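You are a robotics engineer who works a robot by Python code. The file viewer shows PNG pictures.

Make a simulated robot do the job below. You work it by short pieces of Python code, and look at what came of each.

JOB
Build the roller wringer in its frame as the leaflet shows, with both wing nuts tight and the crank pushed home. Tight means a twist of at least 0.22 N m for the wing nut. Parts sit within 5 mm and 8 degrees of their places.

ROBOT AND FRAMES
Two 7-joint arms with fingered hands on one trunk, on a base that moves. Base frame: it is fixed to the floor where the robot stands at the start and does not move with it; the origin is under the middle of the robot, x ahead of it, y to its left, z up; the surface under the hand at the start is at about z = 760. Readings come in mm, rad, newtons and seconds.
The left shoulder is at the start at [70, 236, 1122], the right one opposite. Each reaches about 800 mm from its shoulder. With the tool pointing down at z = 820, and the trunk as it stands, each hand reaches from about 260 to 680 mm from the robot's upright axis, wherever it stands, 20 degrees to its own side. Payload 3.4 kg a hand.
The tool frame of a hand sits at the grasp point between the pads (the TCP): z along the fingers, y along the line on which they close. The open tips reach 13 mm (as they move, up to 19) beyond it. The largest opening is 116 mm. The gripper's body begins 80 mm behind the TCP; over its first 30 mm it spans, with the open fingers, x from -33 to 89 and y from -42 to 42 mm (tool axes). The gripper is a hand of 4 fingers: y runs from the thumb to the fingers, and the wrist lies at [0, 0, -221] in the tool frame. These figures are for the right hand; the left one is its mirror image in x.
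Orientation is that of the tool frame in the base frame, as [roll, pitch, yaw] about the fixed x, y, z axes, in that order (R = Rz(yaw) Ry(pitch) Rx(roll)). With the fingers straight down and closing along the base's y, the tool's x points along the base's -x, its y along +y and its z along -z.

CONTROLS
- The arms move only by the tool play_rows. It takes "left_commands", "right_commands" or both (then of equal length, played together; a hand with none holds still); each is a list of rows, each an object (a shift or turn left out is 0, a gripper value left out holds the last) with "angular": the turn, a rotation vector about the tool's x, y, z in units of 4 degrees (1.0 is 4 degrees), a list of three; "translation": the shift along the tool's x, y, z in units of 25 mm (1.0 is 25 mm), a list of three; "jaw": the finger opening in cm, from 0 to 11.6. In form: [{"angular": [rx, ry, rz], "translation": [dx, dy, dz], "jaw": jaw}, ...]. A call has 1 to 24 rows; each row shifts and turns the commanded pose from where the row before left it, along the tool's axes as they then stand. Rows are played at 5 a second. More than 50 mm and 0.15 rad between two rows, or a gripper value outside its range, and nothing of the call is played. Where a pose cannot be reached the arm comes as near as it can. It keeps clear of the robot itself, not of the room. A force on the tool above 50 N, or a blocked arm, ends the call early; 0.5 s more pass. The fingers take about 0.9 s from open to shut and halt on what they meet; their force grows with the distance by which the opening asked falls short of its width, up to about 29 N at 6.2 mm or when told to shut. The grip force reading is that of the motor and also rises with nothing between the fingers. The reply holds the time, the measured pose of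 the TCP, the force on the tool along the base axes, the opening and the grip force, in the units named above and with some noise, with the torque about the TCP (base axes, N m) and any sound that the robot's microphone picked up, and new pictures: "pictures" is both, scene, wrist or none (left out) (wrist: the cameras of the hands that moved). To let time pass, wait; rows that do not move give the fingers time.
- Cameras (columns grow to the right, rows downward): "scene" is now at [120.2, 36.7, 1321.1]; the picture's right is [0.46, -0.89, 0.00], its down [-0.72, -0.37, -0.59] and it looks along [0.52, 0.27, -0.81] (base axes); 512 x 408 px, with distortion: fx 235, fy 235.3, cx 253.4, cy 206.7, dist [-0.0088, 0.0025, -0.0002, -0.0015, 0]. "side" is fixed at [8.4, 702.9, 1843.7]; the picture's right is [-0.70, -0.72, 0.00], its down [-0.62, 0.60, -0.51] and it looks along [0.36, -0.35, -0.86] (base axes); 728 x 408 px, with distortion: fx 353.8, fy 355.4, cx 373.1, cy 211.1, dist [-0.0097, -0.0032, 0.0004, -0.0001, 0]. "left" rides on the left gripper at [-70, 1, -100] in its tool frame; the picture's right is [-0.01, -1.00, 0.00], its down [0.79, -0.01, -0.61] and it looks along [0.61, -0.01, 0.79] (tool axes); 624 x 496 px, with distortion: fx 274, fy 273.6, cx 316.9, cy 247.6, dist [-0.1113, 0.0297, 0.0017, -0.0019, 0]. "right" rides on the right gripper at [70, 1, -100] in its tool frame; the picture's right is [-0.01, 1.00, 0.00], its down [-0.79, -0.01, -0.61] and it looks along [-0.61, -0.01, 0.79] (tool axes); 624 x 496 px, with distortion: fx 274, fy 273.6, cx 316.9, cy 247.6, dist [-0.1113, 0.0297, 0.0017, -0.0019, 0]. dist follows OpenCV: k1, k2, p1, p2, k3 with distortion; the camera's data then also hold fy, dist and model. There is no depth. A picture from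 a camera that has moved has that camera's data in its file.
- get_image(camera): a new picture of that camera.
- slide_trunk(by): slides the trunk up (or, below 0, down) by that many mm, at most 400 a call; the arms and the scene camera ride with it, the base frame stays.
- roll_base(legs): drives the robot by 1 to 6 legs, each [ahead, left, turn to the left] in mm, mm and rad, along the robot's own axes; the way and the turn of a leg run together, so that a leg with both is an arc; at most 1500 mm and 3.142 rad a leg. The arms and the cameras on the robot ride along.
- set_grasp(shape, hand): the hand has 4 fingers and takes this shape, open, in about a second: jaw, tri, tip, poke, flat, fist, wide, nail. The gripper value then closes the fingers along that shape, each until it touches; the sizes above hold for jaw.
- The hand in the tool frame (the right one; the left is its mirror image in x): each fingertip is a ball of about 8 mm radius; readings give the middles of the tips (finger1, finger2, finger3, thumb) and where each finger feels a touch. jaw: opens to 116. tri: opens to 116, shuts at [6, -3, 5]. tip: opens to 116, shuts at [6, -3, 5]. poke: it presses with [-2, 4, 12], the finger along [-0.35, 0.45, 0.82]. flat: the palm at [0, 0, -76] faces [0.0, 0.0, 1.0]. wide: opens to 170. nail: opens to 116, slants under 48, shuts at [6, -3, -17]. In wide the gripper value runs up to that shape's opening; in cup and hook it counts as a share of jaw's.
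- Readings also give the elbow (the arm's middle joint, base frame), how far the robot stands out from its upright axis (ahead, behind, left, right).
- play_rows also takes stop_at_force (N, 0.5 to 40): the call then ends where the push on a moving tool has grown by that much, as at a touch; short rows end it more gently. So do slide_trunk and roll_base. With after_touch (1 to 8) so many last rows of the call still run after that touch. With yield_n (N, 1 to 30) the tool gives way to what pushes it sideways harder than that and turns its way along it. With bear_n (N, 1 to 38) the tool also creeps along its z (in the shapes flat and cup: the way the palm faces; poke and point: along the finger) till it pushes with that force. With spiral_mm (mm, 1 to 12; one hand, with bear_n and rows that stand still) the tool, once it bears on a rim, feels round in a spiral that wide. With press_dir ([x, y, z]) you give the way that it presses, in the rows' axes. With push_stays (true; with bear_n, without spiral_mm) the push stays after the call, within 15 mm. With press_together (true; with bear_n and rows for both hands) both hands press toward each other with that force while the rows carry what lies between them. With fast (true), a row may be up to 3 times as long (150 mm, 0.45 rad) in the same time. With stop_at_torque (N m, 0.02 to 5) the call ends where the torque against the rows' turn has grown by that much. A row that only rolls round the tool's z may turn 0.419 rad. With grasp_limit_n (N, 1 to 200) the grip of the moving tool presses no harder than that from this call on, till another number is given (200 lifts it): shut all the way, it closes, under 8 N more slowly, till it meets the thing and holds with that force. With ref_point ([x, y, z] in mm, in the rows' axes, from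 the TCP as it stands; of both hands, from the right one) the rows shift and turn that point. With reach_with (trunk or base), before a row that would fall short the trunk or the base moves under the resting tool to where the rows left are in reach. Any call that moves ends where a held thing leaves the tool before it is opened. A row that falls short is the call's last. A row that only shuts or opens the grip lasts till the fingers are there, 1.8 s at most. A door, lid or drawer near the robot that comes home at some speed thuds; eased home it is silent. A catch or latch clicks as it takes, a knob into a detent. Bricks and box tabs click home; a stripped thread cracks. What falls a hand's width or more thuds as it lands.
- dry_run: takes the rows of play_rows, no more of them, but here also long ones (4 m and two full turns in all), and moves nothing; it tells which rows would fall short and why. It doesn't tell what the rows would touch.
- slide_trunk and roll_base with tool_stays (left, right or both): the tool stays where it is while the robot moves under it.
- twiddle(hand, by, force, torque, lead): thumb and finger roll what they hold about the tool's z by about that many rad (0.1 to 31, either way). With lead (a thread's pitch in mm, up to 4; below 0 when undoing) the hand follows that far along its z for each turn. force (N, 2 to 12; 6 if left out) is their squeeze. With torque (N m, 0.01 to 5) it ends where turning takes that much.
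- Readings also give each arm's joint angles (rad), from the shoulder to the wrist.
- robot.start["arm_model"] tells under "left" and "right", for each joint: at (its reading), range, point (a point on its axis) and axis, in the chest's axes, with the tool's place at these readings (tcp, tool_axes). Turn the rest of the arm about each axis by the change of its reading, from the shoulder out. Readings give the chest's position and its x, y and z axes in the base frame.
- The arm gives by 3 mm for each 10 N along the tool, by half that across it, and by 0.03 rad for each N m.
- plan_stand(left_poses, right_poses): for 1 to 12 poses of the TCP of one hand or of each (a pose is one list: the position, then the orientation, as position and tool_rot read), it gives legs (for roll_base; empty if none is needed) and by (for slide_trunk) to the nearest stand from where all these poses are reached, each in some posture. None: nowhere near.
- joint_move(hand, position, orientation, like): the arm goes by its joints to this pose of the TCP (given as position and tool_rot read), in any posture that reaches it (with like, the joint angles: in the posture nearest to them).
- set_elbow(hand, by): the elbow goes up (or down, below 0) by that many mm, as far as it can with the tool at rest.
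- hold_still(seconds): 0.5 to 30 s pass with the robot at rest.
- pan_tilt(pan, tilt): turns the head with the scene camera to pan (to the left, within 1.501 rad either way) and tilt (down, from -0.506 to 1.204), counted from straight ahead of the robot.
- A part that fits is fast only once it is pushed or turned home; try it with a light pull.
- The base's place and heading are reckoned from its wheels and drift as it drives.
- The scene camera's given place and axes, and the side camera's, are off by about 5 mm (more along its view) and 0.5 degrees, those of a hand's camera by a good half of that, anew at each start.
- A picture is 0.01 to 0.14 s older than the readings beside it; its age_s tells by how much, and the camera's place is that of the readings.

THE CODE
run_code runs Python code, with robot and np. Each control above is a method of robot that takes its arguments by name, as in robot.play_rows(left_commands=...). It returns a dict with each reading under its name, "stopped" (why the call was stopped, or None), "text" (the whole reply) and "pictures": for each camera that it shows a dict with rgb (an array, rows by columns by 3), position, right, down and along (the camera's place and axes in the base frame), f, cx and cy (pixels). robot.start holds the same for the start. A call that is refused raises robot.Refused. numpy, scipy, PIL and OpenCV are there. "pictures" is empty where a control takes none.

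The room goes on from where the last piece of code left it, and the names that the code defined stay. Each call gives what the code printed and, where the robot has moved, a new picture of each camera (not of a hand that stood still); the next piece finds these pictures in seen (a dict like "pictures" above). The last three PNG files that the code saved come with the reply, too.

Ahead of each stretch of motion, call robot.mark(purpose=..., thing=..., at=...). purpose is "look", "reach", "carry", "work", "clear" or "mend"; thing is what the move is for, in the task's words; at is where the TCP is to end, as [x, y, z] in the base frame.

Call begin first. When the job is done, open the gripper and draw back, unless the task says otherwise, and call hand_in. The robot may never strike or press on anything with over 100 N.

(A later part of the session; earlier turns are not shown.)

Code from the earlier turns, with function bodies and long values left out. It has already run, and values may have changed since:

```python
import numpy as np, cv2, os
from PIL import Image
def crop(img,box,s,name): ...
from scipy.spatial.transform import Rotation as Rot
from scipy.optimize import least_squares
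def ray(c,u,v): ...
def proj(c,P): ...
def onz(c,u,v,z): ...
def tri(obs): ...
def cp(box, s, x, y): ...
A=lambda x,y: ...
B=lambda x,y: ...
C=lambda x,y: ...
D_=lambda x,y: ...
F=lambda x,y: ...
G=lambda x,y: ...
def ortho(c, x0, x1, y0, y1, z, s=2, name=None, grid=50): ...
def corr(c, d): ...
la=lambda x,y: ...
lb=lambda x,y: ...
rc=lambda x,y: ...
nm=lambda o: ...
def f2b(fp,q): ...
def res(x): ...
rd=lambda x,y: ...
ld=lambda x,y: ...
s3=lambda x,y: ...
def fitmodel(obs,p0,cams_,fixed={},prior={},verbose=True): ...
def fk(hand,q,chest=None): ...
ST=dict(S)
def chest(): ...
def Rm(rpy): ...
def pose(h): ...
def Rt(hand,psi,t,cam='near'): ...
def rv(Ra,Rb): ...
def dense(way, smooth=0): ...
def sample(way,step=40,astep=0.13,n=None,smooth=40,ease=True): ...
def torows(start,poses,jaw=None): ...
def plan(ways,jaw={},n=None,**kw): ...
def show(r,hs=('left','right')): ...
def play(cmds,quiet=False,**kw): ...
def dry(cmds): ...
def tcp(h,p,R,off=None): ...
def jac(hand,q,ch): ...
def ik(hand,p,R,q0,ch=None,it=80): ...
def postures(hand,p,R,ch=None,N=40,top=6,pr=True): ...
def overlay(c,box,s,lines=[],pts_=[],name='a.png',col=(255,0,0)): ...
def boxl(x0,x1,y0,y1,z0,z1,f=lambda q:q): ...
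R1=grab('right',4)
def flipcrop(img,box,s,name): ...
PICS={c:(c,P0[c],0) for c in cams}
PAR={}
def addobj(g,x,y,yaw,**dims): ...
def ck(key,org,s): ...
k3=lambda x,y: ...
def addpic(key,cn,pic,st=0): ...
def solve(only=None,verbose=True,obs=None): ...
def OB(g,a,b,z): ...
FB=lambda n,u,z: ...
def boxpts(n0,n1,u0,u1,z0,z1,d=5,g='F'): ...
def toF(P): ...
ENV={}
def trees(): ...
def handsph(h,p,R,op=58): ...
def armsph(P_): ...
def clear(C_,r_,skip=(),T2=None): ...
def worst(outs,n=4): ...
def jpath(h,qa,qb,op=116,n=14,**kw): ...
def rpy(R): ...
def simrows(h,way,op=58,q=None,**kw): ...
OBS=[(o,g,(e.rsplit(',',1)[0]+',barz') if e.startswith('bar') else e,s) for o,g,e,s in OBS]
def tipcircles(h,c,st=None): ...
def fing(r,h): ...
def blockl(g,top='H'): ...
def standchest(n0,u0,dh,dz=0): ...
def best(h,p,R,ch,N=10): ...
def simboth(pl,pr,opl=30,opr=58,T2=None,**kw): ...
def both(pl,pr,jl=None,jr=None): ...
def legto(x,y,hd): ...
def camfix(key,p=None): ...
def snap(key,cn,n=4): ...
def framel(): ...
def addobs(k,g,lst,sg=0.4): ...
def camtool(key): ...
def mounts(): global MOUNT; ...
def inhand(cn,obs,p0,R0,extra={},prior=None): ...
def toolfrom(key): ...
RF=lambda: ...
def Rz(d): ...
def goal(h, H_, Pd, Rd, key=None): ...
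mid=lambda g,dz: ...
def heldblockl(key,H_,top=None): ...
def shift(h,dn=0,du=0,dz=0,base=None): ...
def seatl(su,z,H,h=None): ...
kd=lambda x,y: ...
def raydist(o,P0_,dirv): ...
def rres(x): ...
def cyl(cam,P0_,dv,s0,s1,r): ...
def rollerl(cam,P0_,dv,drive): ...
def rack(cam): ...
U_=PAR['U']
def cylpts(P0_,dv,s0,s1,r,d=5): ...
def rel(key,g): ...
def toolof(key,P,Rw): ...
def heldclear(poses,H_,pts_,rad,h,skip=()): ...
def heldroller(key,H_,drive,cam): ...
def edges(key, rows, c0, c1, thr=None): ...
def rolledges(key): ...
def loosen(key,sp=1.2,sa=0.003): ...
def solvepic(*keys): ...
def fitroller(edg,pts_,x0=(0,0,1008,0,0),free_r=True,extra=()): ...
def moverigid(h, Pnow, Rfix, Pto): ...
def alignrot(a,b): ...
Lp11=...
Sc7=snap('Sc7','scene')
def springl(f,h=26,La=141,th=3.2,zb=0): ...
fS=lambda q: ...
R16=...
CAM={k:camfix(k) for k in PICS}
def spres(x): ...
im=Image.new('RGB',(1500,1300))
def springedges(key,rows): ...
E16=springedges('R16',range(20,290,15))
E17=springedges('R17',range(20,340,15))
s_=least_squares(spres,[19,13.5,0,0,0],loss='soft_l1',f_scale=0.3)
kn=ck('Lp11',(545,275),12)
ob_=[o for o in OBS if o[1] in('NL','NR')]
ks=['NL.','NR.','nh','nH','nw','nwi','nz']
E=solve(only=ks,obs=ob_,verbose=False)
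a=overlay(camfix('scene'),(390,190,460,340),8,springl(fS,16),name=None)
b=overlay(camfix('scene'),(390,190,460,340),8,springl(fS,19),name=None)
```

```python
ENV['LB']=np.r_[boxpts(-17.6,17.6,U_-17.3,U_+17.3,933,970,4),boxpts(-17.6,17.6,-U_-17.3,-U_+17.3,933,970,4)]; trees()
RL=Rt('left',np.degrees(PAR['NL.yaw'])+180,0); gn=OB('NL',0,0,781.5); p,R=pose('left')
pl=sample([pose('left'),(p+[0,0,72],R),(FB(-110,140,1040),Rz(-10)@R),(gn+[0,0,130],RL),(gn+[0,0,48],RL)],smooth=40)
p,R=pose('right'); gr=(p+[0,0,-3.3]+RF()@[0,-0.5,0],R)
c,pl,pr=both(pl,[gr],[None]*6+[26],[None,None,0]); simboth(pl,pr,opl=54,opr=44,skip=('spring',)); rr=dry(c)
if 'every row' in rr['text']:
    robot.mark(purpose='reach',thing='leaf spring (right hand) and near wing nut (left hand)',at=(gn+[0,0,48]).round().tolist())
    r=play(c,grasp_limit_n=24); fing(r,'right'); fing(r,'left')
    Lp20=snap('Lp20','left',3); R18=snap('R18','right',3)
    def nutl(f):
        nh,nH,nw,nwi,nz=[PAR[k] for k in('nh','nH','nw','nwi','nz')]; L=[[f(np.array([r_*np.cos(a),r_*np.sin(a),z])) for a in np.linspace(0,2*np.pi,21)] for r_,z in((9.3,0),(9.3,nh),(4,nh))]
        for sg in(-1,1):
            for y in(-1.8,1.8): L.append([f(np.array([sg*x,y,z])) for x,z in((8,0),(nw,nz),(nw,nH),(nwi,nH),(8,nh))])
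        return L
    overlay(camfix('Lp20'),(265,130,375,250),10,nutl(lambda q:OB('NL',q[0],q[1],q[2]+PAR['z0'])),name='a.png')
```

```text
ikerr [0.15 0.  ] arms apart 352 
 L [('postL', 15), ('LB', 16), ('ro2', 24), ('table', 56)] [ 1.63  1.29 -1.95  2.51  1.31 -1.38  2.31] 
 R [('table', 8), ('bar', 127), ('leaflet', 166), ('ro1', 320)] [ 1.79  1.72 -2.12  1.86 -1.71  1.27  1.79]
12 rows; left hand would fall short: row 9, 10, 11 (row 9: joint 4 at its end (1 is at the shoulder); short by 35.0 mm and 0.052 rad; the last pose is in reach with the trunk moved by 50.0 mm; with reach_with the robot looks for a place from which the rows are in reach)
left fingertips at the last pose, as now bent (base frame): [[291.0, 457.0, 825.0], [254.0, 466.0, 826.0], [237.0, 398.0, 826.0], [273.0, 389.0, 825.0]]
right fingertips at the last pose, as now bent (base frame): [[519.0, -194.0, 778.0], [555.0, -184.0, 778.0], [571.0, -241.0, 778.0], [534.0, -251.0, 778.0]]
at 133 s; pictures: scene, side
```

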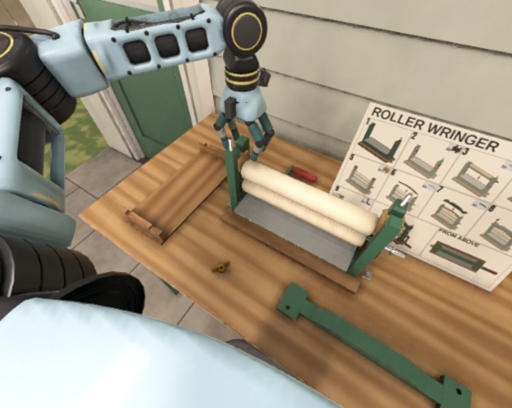

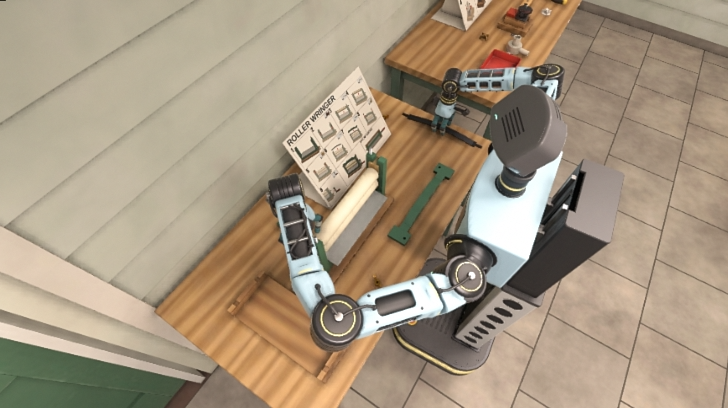

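```python
p,R=pose('left')
pl=sample([pose('left'),(p+[0,0,72],R),(FB(-105,190,1040),Rz(-10)@R),(FB(-140,175,870),RL),(gn+[0,0,40],RL)],smooth=40)
c,pl,pr=both(pl,[gr],[None]*6+[26],[None,None,0]); simboth(pl,pr,opl=54,opr=44,skip=('spring',)); rr=dry(c)
def nutl(f):
    nh,nH,nw,nwi,nz=[PAR[k] for k in('nh','nH','nw','nwi','nz')]; L=[[f(np.array([r_*np.cos(a),r_*np.sin(a),z])) for a in np.linspace(0,2*np.pi,21)] for r_,z in((9.3,0),(9.3,nh),(4,nh))]
    for sg in(-1,1):
        for y in(-1.8,1.8): L.append([f(np.array([sg*x,y,z])) for x,z in((8,0),(nw,nz),(nw,nH),(nwi,nH),(8,nh))])
    return L
if 'every row' in rr['text']:
    robot.mark(purpose='reach',thing='leaf spring (right hand) and near wing nut (left hand)',at=(gn+[0,0,40]).round().tolist())
    r=play(c,grasp_limit_n=24); fing(r,'right'); fing(r,'left')
    Lp20=snap('Lp20','left',3); R18=snap('R18','right',3)
    overlay(camfix('Lp20'),(265,130,375,250),10,nutl(lambda q:OB('NL',q[0],q[1],q[2]+PAR['z0'])),name='a.png')
```

```text
ikerr [0.08 0.  ] arms apart 352 
 L [('postL', 15), ('LB', 16), ('ro2', 23), ('table', 48)] [ 1.62  1.28 -1.97  2.51  1.28 -1.37  2.32] 
 R [('table', 8), ('bar', 127), ('leaflet', 166), ('ro1', 320)] [ 1.79  1.72 -2.12  1.86 -1.71  1.27  1.79]
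13 rows; left hand would fall short: row 12, 13 (row 12: joint 4 at its end (1 is at the shoulder); short by 32.0 mm and 0.0 rad; the last pose is in reach with the trunk moved by 50.0 mm; with reach_with the robot looks for a place from which the rows are in reach)
left fingertips at the last pose, as now bent (base frame): [[291.0, 457.0, 817.0], [254.0, 466.0, 818.0], [236.0, 398.0, 818.0], [273.0, 389.0, 817.0]]
right fingertips at the last pose, as now bent (base frame): [[519.0, -194.0, 778.0], [555.0, -184.0, 778.0], [571.0, -241.0, 778.0], [534.0, -251.0, 778.0]]
at 133 s; pictures: scene, side
```

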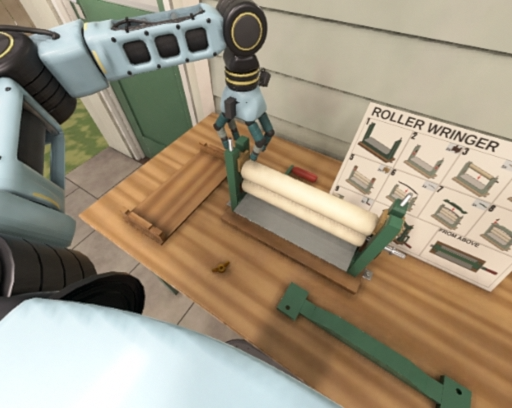

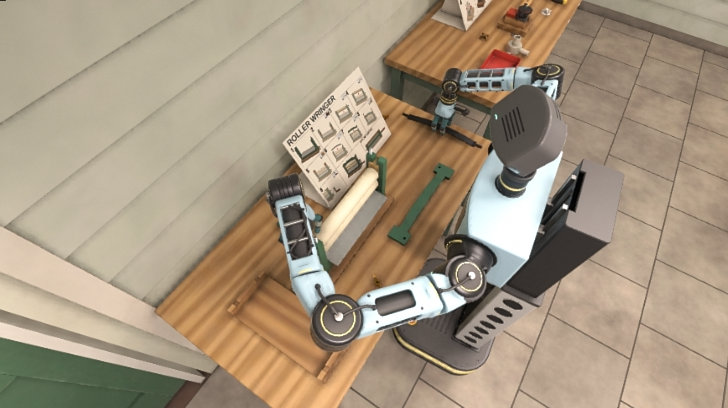

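```python
p,R=pose('left')
pl=sample([pose('left'),(p+[0,0,75],R),(FB(-30,285,1070),R)],smooth=40)
c,pl,pr=both(pl,[gr],None,[None,None,0]); simboth(pl,pr,opl=54,opr=44,skip=('spring',)); rr=dry(c)
if 'every row' in rr['text']:
    robot.mark(purpose='reach',thing='leaf spring (the left hand draws clear of the post)',at=gr[0].round().tolist())
    c={a:b+[{},{}] for a,b in c.items()}
    r=play(c,grasp_limit_n=24); fing(r,'right')
    Lp20=snap('Lp20','left',3); R18=snap('R18','right',3)
    crop(Lp20['rgb'],(420,40,600,200),8,'a.png')
```

```text
ikerr [0. 0.] arms apart 352 
 L [('postL', 15), ('LB', 17), ('ro2', 24), ('ro1', 68)] [ 2.07  1.22 -1.64  1.66  1.79 -1.95  1.96] 
 R [('table', 8), ('bar', 127), ('leaflet', 166), ('ro1', 320)] [ 1.79  1.72 -2.12  1.86 -1.71  1.27  1.79]
6 rows; every row is in reach
left fingertips at the last pose, as now bent (base frame): [[375.0, 675.0, 1066.0], [338.0, 666.0, 1067.0], [354.0, 598.0, 1067.0], [391.0, 607.0, 1066.0]]
right fingertips at the last pose, as now bent (base frame): [[519.0, -194.0, 778.0], [555.0, -184.0, 778.0], [571.0, -241.0, 778.0], [534.0, -251.0, 778.0]]
t 134.7 stopped: None
left p [366.0, 635.1, 1069.9] rpy [-180.    -0.4 -167.1] F [-0.4, 0.8, 0.6] M [-0.03, 0.02, -0.01] open 54.1 g 0.0
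   q [2.042, 1.229, -1.604, 1.688, 1.789, -1.96, 1.988] elbow [83.4, 659.2, 1170.9]
right p [546.0, -216.1, 781.6] rpy [-180.    -0.1 -164.7] F [-0.3, -0.2, -0.4] M [0.04, -0.02, 0.05] open 25.4 g 24.3
   q [1.784, 1.728, -2.121, 1.861, -1.705, 1.257, 1.782] elbow [276.9, -325.6, 1099.9]
  > left_mean force: [-0.35, 0.59, -0.3]
  > right_mean force: [-0.05, -0.28, -0.02]
  > right_touch: [[19.2, 14.4, 3.8], [-19.4, 14.5, 4.1], [-18.8, -14.4, 3.2], [19.2, -14.7, 4.1]]
  > left joints allow a turn about the tool's z of: [4.887, -1.047]
  > right joints allow a turn about the tool's z of: [1.222, -4.712]
134.7 open 25.4 g 24.3 [[18.7, 19.4, 3.7], [-19.0, 19.0, 4.3], [-19.0, -18.7, 3.9], [18.8, -19.3, 4.5]] [[19.2, 14.4, 3.8], [-19.4, 14.5, 4.1], [-18.8, -14.4, 3.2], [19.2, -14.7, 4.1]]
at 135 s; pictures: scene, right, left, side, a.png
```

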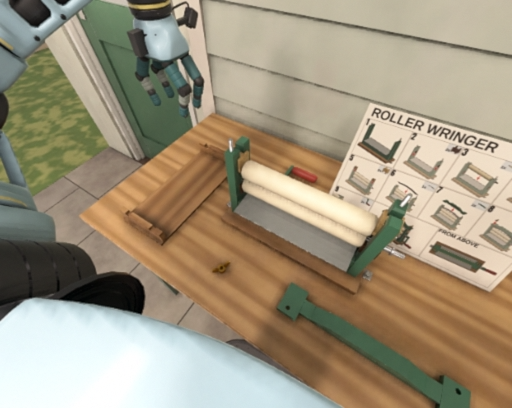

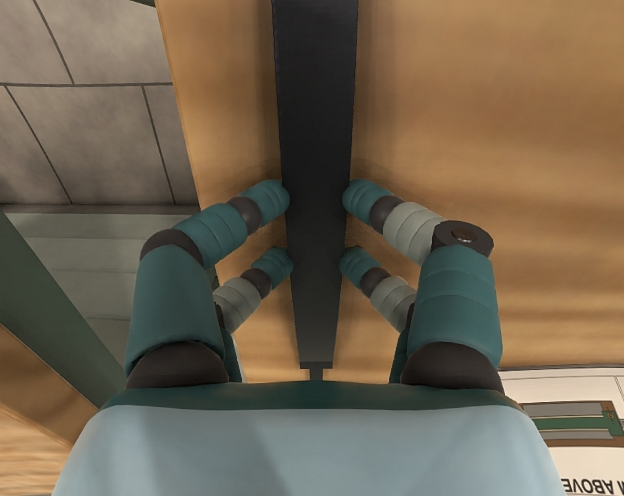

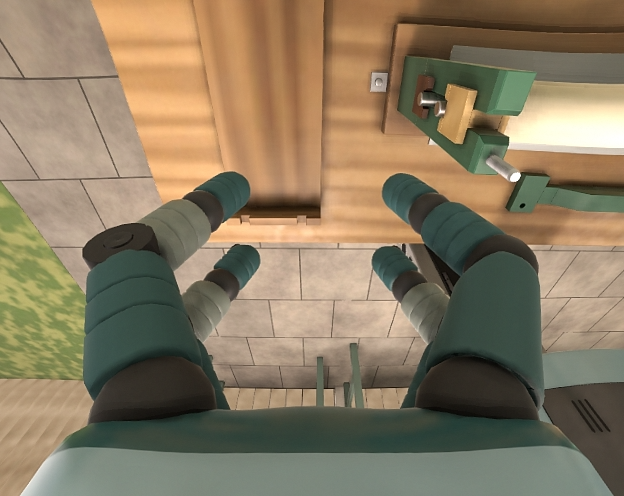

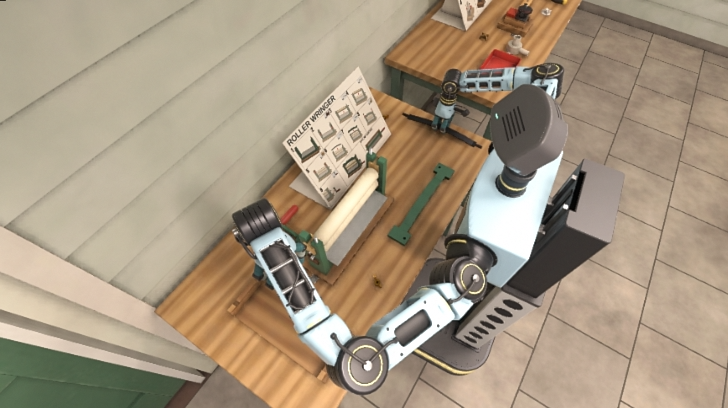

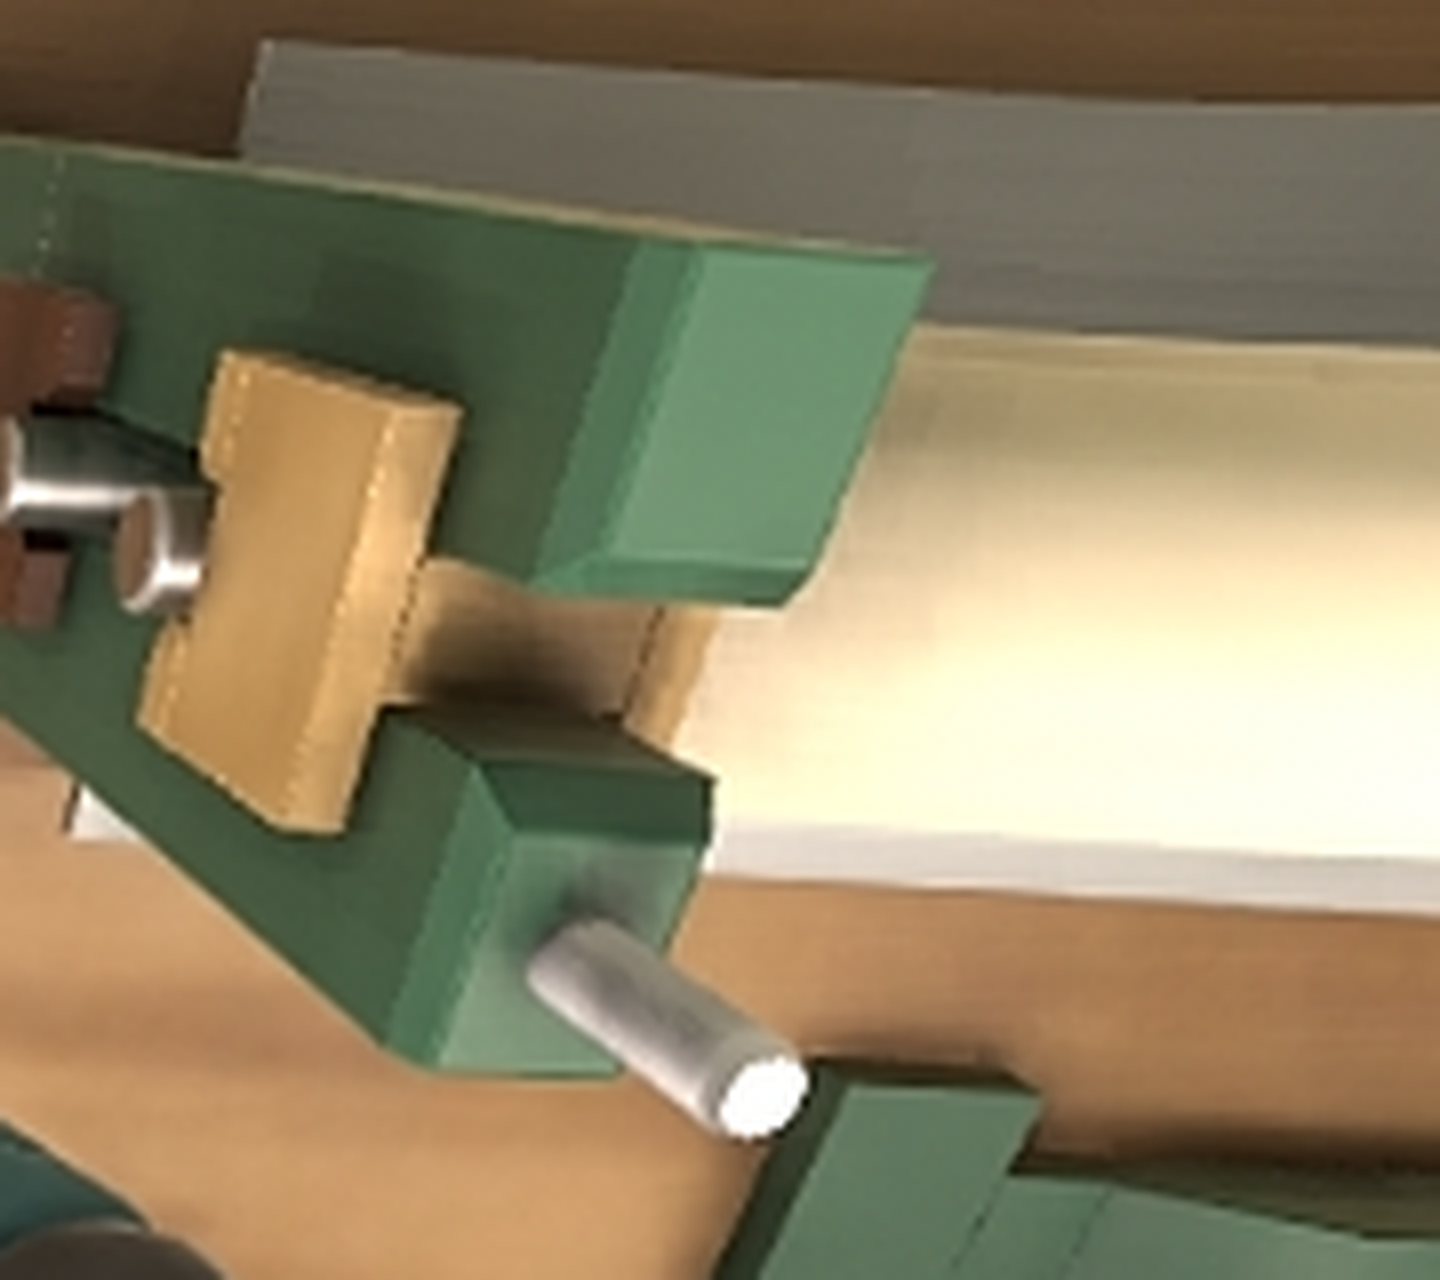

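```python
HS=toolof('R18',OB('SP',0,-0.9,PAR['z0']),Rz(np.degrees(PAR['SP.yaw'])-0.33)); print(HS[0],Rot.from_matrix(HS[1]).as_euler('xyz',degrees=True))
ENV.pop('spring'); trees()
sx=np.arange(-176,177,8.); sppts=np.stack([sx,0*sx,1.6+16*np.maximum(0,1-(sx/141)**2)],1); sprad=np.where(np.abs(sx)<150,13.,6.)
gr=goal('right',HS,FB(0,0,999),RF()@Rz(90)); p,R=pose('right')
wayr=[pose('right'),(p+[0,0,50],R),(FB(-30,-500,960),Rz(30)@R),(FB(-15,-330,1075),Rz(70)@R),(FB(0,-60,1075),gr[1]),(gr[0]+[0,0,50],gr[1]),gr]
pr=sample(wayr,smooth=40,step=38,astep=0.12); pr=pr+[pr[-1]]
simboth([pose('left')]*len(pr),pr,opl=54,opr=26); heldclear(pr[1:-3],HS,sppts,sprad,'right'); c={'right_commands':torows(pose('right'),pr)}; rr=dry(c)
```

```text
[ 0.57  0.77 19.92] [-179.9     0.08 -179.61]
ikerr [0. 0.] arms apart 173 
 L [('postL', 83), ('LB', 108), ('ro2', 141), ('ro1', 176)] [ 2.04  1.22 -1.61  1.67  1.78 -1.96  1.97] 
 R [('table', 27), ('postR', 42), ('ro2', 53), ('LB', 93)] [ 1.95 -0.08 -1.66  1.17 -1.18  1.61  1.32]
held [('postR', 20), ('postL', 27), ('table', 45), ('leaflet', 47)] to own arm 122
23 rows; every row is in reach
right fingertips at the last pose, as now bent (base frame): [[446.0, 343.0, 1016.0], [437.0, 380.0, 1016.0], [474.0, 389.0, 1017.0], [483.0, 352.0, 1016.0]]
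at 135 s; pictures: scene, side
```

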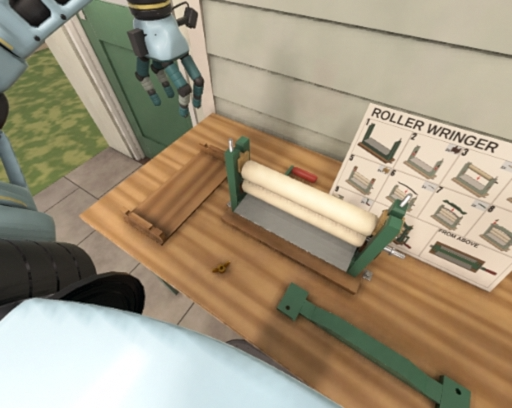

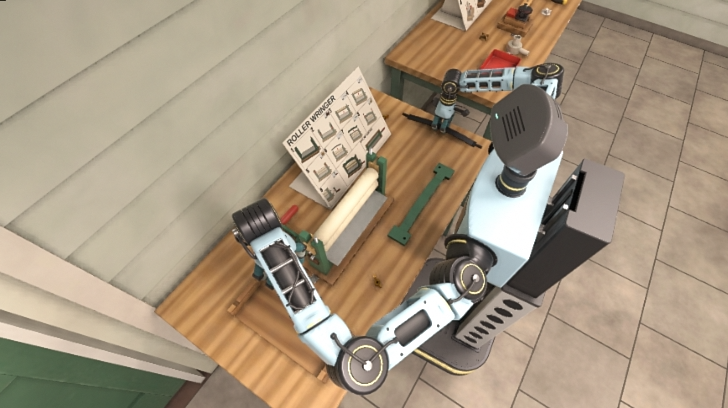

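```python
print(len(c['right_commands']) if isinstance(c,dict) else type(c), gr[0])
print(c.keys())
robot.mark(purpose='carry',thing='leaf spring',at=gr[0].round().tolist())
r=play(c)
print(r['text'][:1500])
snap('R19','right',3); snap('Lp21','left',3); snap('Sc8','scene',3); snap('Sd3','side',3)
```

```text
23 [ 460.01  367.29 1018.92]
dict_keys(['right_commands'])
t 140.6 stopped: None
right p [461.3, 365.2, 1019.0] rpy [180.   -0.2 -76.7] F [0.1, -0.2, -2.2] M [0.0, -0.03, 0.01] open 25.4 g 23.5
   q [1.958, -0.049, -1.658, 1.227, -1.173, 1.604, 1.344] elbow [431.4, 57.7, 1219.8]
  > right_touch: [[19.0, 13.8, 4.3], [-19.1, 14.3, 4.6], [-19.0, -14.6, 4.2], [18.7, -14.5, 2.6]]
  > right joints allow a turn about the tool's z of: [1.745, -4.363]
time: 140.6
left_position: [365.1, 636.7, 1070.1]
left_tool_rot: [-3.139, -0.007, -2.916]
left_force: [0.1, 0.2, -0.1]
left_moment: [0.0, 0.01, 0.03]
left_opening: 54.1
left_grasp_force: 0.1
left_shape: jaw
left_fingertips: [[-18.7, 34.8, 4.6], [19.6, 35.4, 4.4], [18.8, -35.4, 3.6], [-19.3, -35.0, 5.0]]
left_joint angles: [2.042, 1.23, -1.604, 1.695, 1.791, -1.962, 1.991]
left_elbow: [83.4, 660.5, 1169.4]
right_position: [461.3, 365.2, 1019.0]
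right_tool_rot: [3.142, -0.003, -1.338]
right_force: [0.1, -0.2, -2.2]
right_moment: [0.0, -0.03, 0.01]
right_opening: 25.4
right_grasp_force: 23.5
right_shape: tip
right_fingertips: [[18.7, 19.4, 3.7], [-19.4, 17.1, 3.8], [-19.0, -18.7, 3.9], [18.8, -17.9, 2.3]]
right_touch: [[19.0, 13.8, 4.3], [-19.1, 14.3, 4.6], [-19.0, -14.6, 4.2], [18.7, -14.5, 2.6]]
right_joint angles: [1.958, -0.049, -1.658, 1.227, -1.173, 1.604, 1.344]
right_elbow: [431.4, 57.7, 1219.8]
right joints allow a turn about the tool's z of: [1.745, -4.363]
trunk travel left (down, up): [-626.0, 314.0]
robot x, y, heading: [64.9, 146.3, 0.313]
stands out: [533.0, 263.0, 548.0, 289.0]
chest position: [68.8, 147.0, 1120.7]
chest axes: [[0.9518, 0.3066, -0.003], [-0.3066, 0.9518, -0.0017], [0.0024, 0.0026, 1.0]]
head pan, tilt: [0.476, 0.939]
at 141 s; pictures: scene, right, side
```

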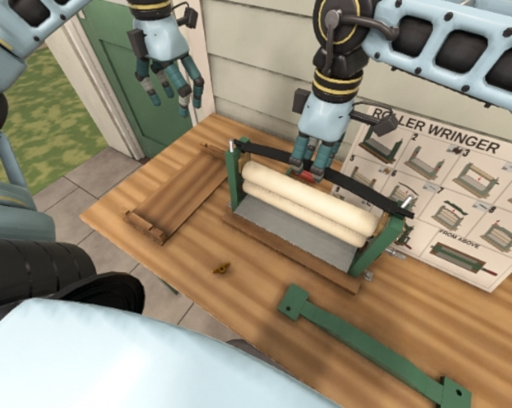

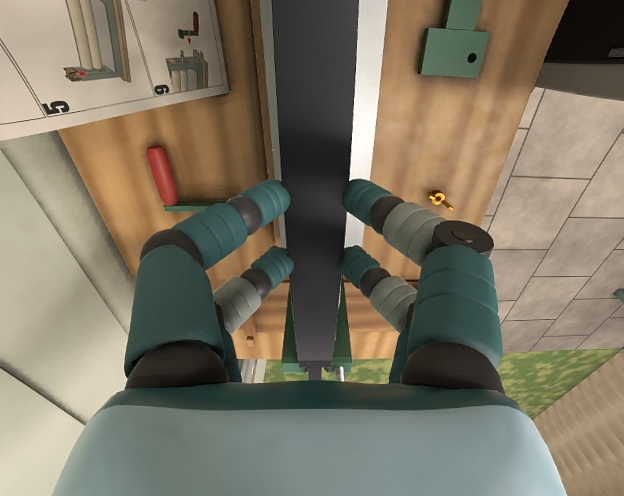

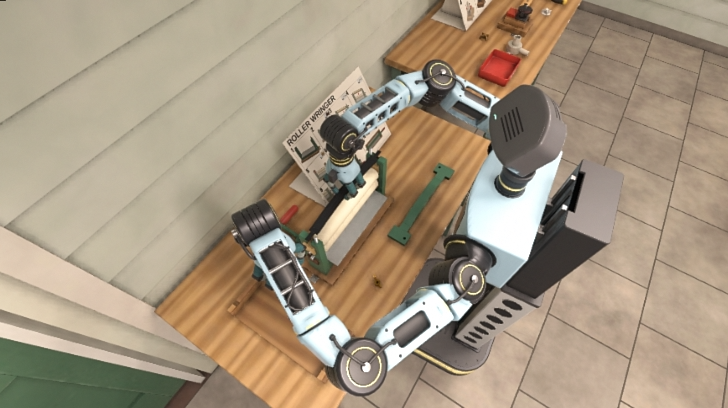

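```python
import inspect
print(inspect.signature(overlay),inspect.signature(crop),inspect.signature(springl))
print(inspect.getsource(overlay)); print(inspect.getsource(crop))
print({k:round(PAR[k],2) for k in PAR if '~' not in k and '.' not in k})
CAM={k:camfix(k) for k in PICS}
p,R=pose('right'); Ps=p+R@HS[0]; Rs=R@HS[1]
print(toF(Ps), RF().T@Rs)
SL=springl(lambda q:Ps+Rs@q,16)
overlay(CAM['R19'],(265,300,365,400),9,SL+framel(),name='a.png')
overlay(CAM['Lp21'],(400,20,600,200),5,SL+framel(),name='b.png')
overlay(CAM['Sc8'],(210,120,430,260),5,SL+framel(),name='c.png')
```

```text
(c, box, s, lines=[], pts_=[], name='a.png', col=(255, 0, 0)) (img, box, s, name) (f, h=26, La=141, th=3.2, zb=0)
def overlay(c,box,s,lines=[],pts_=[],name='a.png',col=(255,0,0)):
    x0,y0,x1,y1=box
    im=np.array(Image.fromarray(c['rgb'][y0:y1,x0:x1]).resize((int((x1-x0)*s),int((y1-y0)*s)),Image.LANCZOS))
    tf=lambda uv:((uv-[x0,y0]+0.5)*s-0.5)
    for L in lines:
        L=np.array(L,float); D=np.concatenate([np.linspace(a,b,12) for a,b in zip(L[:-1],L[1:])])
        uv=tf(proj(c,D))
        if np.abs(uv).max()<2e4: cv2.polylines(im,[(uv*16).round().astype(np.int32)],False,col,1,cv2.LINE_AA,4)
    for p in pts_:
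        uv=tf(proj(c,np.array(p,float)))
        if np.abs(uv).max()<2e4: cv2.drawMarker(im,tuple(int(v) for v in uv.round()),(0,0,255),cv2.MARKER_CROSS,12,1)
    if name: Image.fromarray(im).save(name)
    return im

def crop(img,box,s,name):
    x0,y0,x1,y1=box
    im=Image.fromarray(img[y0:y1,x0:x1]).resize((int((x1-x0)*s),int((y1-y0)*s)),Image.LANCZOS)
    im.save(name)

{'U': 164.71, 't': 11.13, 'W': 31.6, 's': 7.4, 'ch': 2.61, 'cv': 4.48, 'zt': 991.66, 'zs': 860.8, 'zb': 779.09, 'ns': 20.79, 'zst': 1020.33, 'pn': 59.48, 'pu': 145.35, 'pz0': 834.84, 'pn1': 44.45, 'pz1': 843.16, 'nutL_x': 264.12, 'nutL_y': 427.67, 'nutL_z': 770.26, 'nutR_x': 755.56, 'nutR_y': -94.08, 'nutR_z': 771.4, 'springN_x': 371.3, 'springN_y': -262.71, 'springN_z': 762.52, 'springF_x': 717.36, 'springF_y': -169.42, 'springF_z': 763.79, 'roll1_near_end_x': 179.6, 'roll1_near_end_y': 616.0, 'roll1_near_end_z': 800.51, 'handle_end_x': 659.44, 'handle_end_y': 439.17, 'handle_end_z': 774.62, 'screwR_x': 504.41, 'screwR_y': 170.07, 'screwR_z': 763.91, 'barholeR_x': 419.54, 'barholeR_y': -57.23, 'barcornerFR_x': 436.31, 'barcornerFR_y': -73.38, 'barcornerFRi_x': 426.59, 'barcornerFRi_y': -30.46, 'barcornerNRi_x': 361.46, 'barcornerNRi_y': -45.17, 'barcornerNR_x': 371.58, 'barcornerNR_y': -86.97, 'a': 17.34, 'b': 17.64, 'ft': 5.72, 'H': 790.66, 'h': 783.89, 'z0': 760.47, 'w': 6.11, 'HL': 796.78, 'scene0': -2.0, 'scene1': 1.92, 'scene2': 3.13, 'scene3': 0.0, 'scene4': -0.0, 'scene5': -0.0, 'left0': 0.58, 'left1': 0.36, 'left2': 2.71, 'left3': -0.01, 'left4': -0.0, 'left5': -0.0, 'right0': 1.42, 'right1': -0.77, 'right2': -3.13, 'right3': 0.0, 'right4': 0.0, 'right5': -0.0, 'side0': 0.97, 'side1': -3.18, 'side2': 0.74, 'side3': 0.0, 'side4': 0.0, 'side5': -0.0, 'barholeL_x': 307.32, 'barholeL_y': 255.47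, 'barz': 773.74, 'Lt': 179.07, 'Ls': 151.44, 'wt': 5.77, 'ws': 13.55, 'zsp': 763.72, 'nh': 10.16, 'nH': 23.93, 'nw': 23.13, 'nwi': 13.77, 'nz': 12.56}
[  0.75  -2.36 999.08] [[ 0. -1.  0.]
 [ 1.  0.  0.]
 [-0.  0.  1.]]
at 141 s; pictures: a.png, b.png, c.png
```

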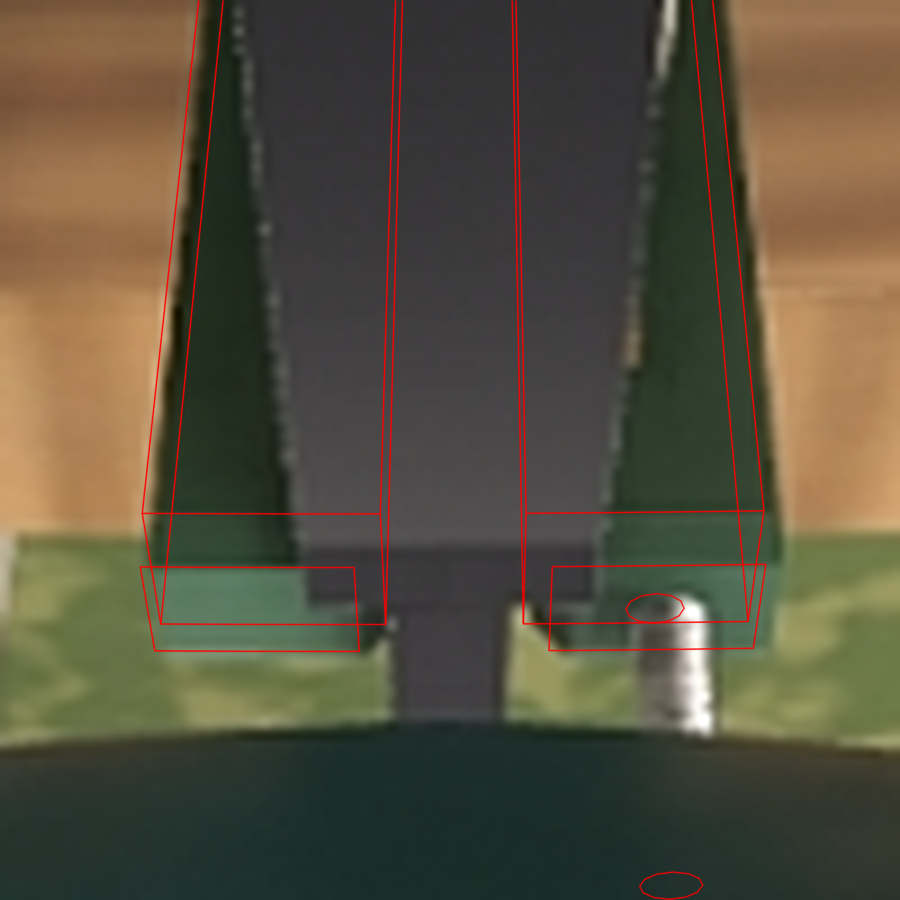

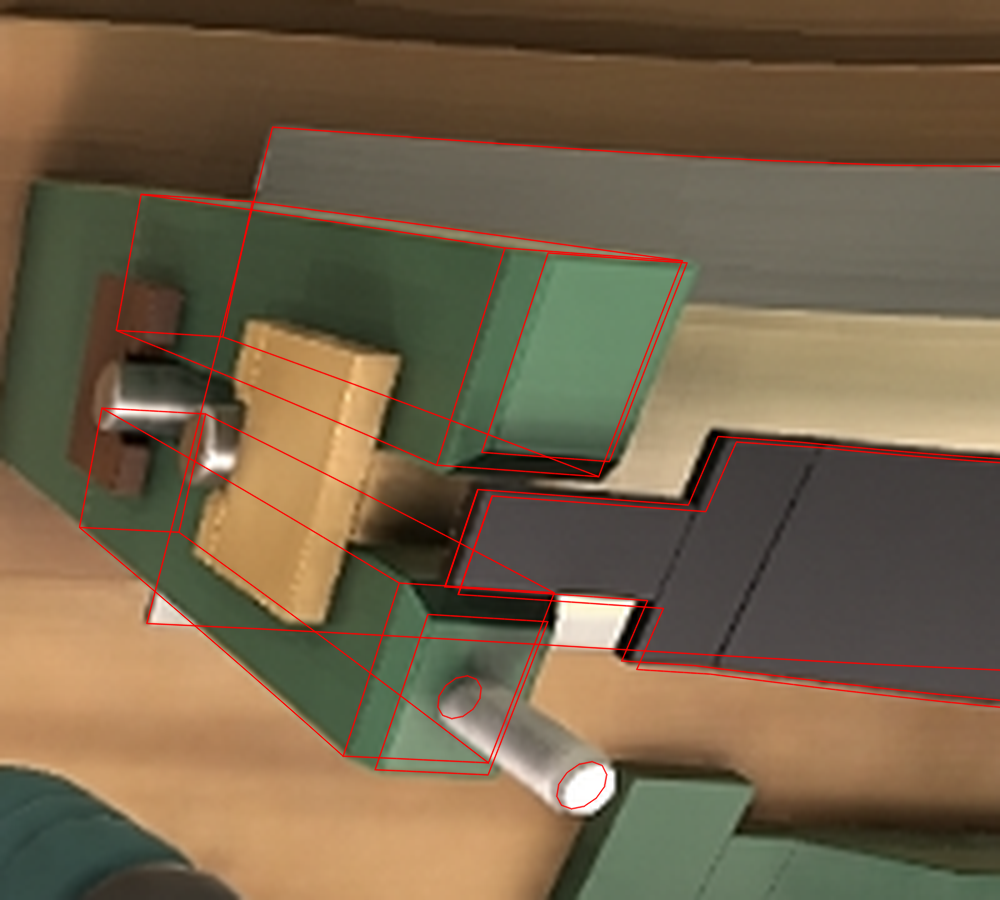

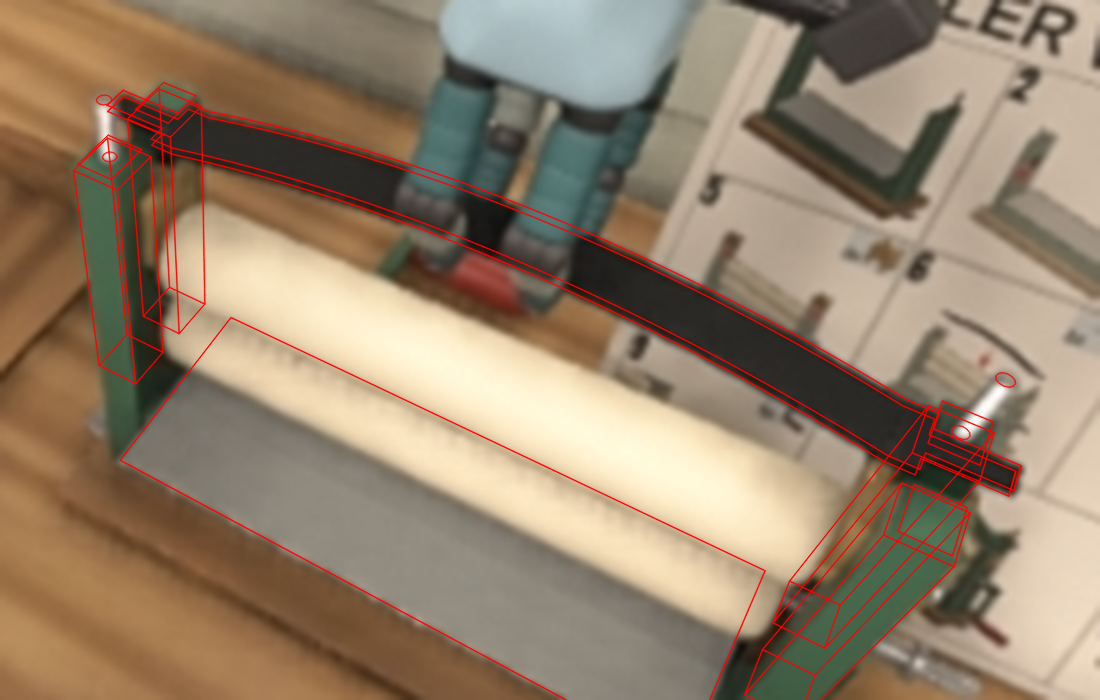

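```python
M=RF().T@Rs; print(np.degrees(np.arctan2(-M[0,0],M[1,0])),np.degrees(M[2,0]),np.degrees(M[2,1]))
w=[shift('right',-1.1,1.3,-4),shift('right',-1.1,1.3,-16),shift('right',-1.1,1.3,-26),shift('right',-1.1,1.3,-32)]
c={'right_commands':torows(pose('right'),w)}
r=play(c,stop_at_force=4)
p,R=pose('right'); Ps=p+R@HS[0]; Rs=R@HS[1]; print(toF(Ps))
snap('R20','right',3); snap('Lp22','left',3); snap('Sc9','scene',3)
CAM={k:camfix(k) for k in PICS}
SL=springl(lambda q:Ps+Rs@q,16)
overlay(CAM['Lp22'],(400,20,600,200),5,SL,name='b.png')
overlay(CAM['Sc9'],(210,120,430,260),5,SL,name='c.png')
```

```text
-0.15789415769537088 -0.093154811740874 0.07821371927488158
t 142.8 stopped: stopped in row 4 (right hand): the force on the tool changed by as much as was asked; the commanded pose now lies on the row's line, as far along as the tool got
right p [458.6, 366.0, 991.5] rpy [180.   -0.1 -76.7] F [0.4, -0.5, -2.8] M [0.05, -0.01, 0.04] open 25.5 g 24.1
   q [1.92, -0.044, -1.688, 1.269, -1.201, 1.552, 1.365] elbow [435.2, 60.4, 1210.0]
  > right_touch: [[18.9, 14.5, 4.0], [-19.2, 13.7, 4.4], [-18.3, -13.8, 3.9], [19.4, -13.2, 3.9]]
  > right joints allow a turn about the tool's z of: [1.745, -4.363]
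  > stopped in row 4 (right hand): the force on the tool changed by as much as was asked; the commanded pose now lies on the row's line, as far along as the tool got
[ -1.69  -0.93 971.58]
at 143 s; pictures: scene, right, side, b.png, c.png
```

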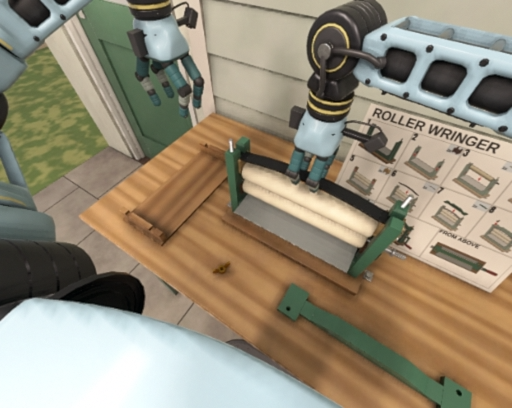

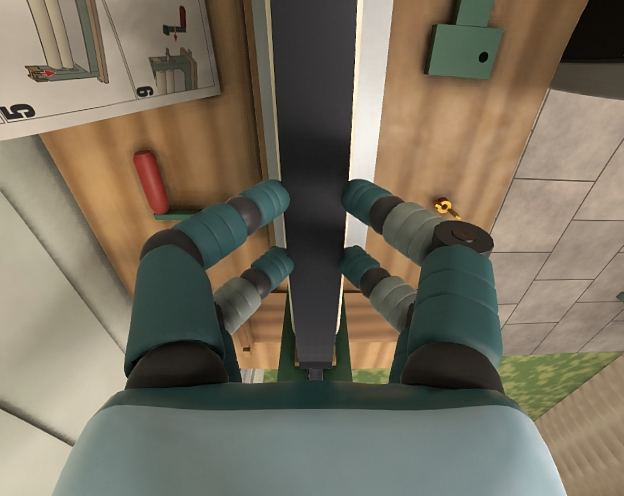

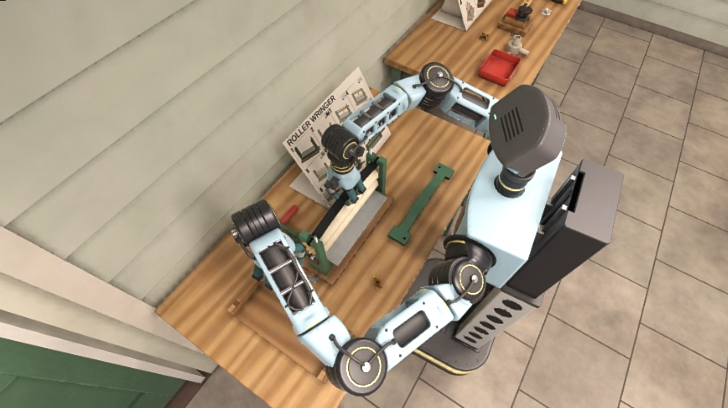

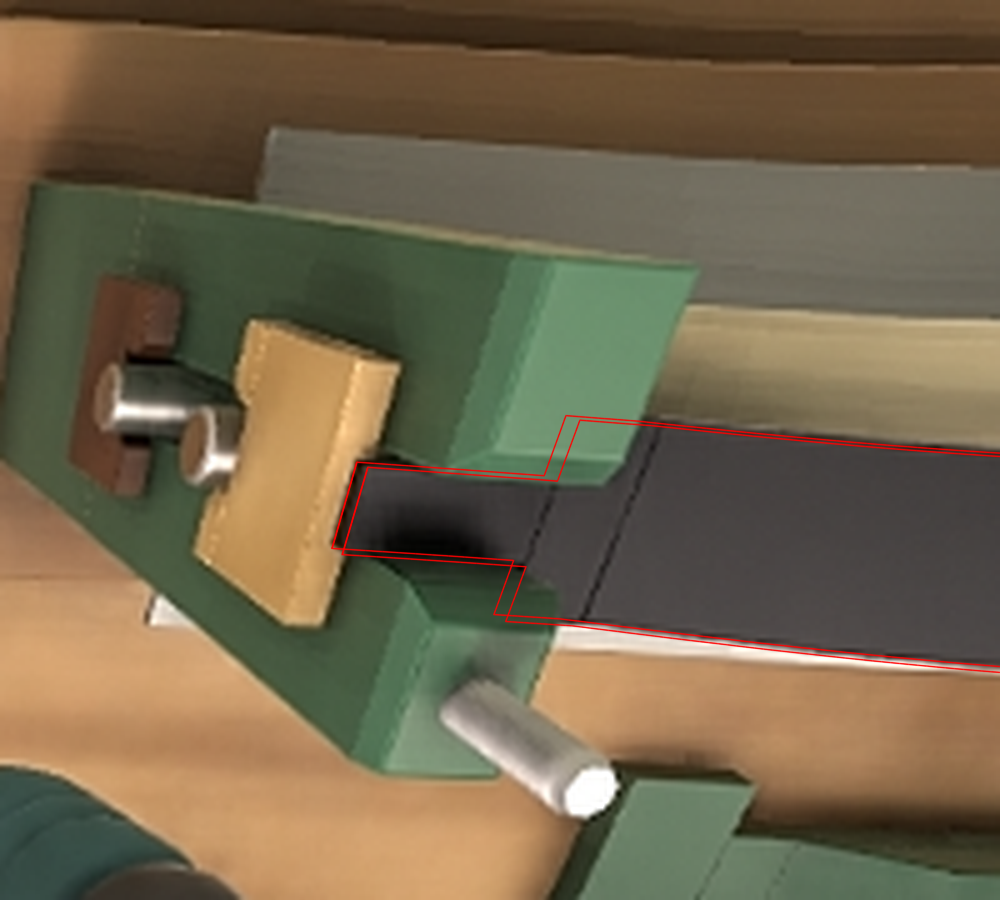

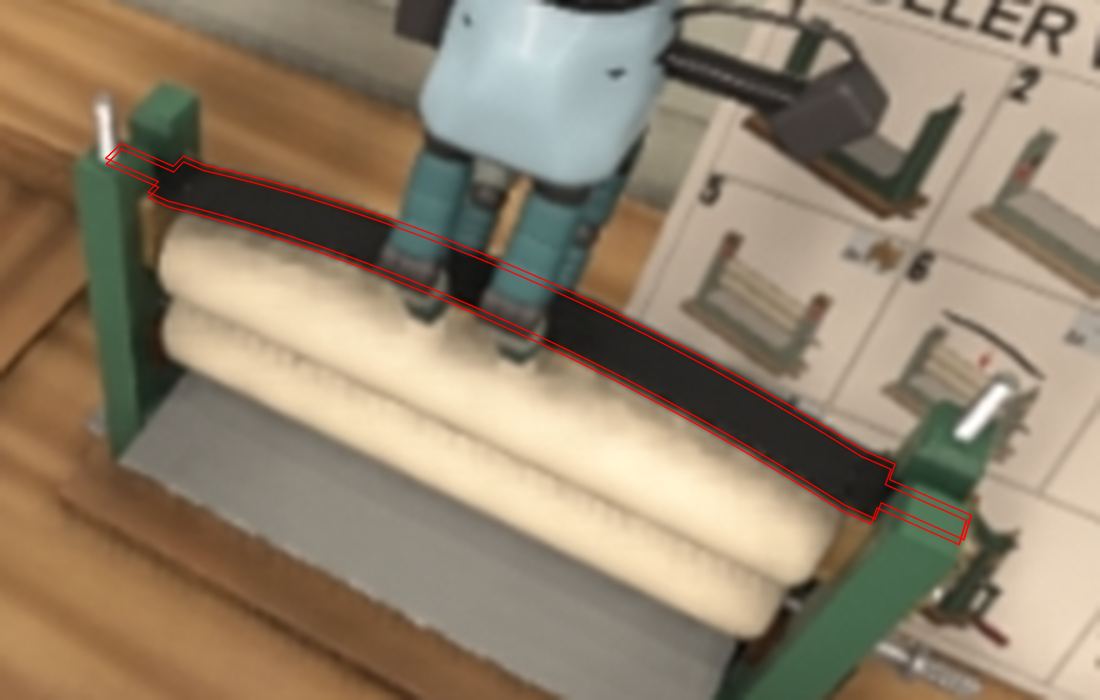

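```python
crop(PICS['Sc9'][1]['rgb'],(265,275,485,408),5,'a.png')
crop(PICS['R20'][1]['rgb'],(410,0,520,100),9,'b.png')
crop(PICS['Lp22'][1]['rgb'],(480,150,624,330),5,'c.png')
print(list(PICS.keys()))
```

```text
['scene', 'left', 'right', 'side', 'R1', 'Lp1', 'Lp2', 'R2', 'Lp3', 'Lp4', 'R3', 'Sc2', 'Lp5', 'R4', 'Sc3', 'Lp6', 'R5', 'Lp7', 'R6', 'Lp8', 'R7', 'Lp9', 'R8', 'Sc4', 'Sd2', 'R9', 'Lp10', 'Sc5', 'Lp11', 'Lp12', 'Lp13', 'R10', 'Sc6', 'R11', 'Sc7', 'Lp14', 'R12', 'Lp15', 'R13', 'R14', 'R15', 'Lp16', 'Lp17', 'R16', 'Lp18', 'Lp19', 'R17', 'Lp20', 'R18', 'R19', 'Lp21', 'Sc8', 'Sd3', 'R20', 'Lp22', 'Sc9']
at 143 s; pictures: a.png, b.png, c.png
```

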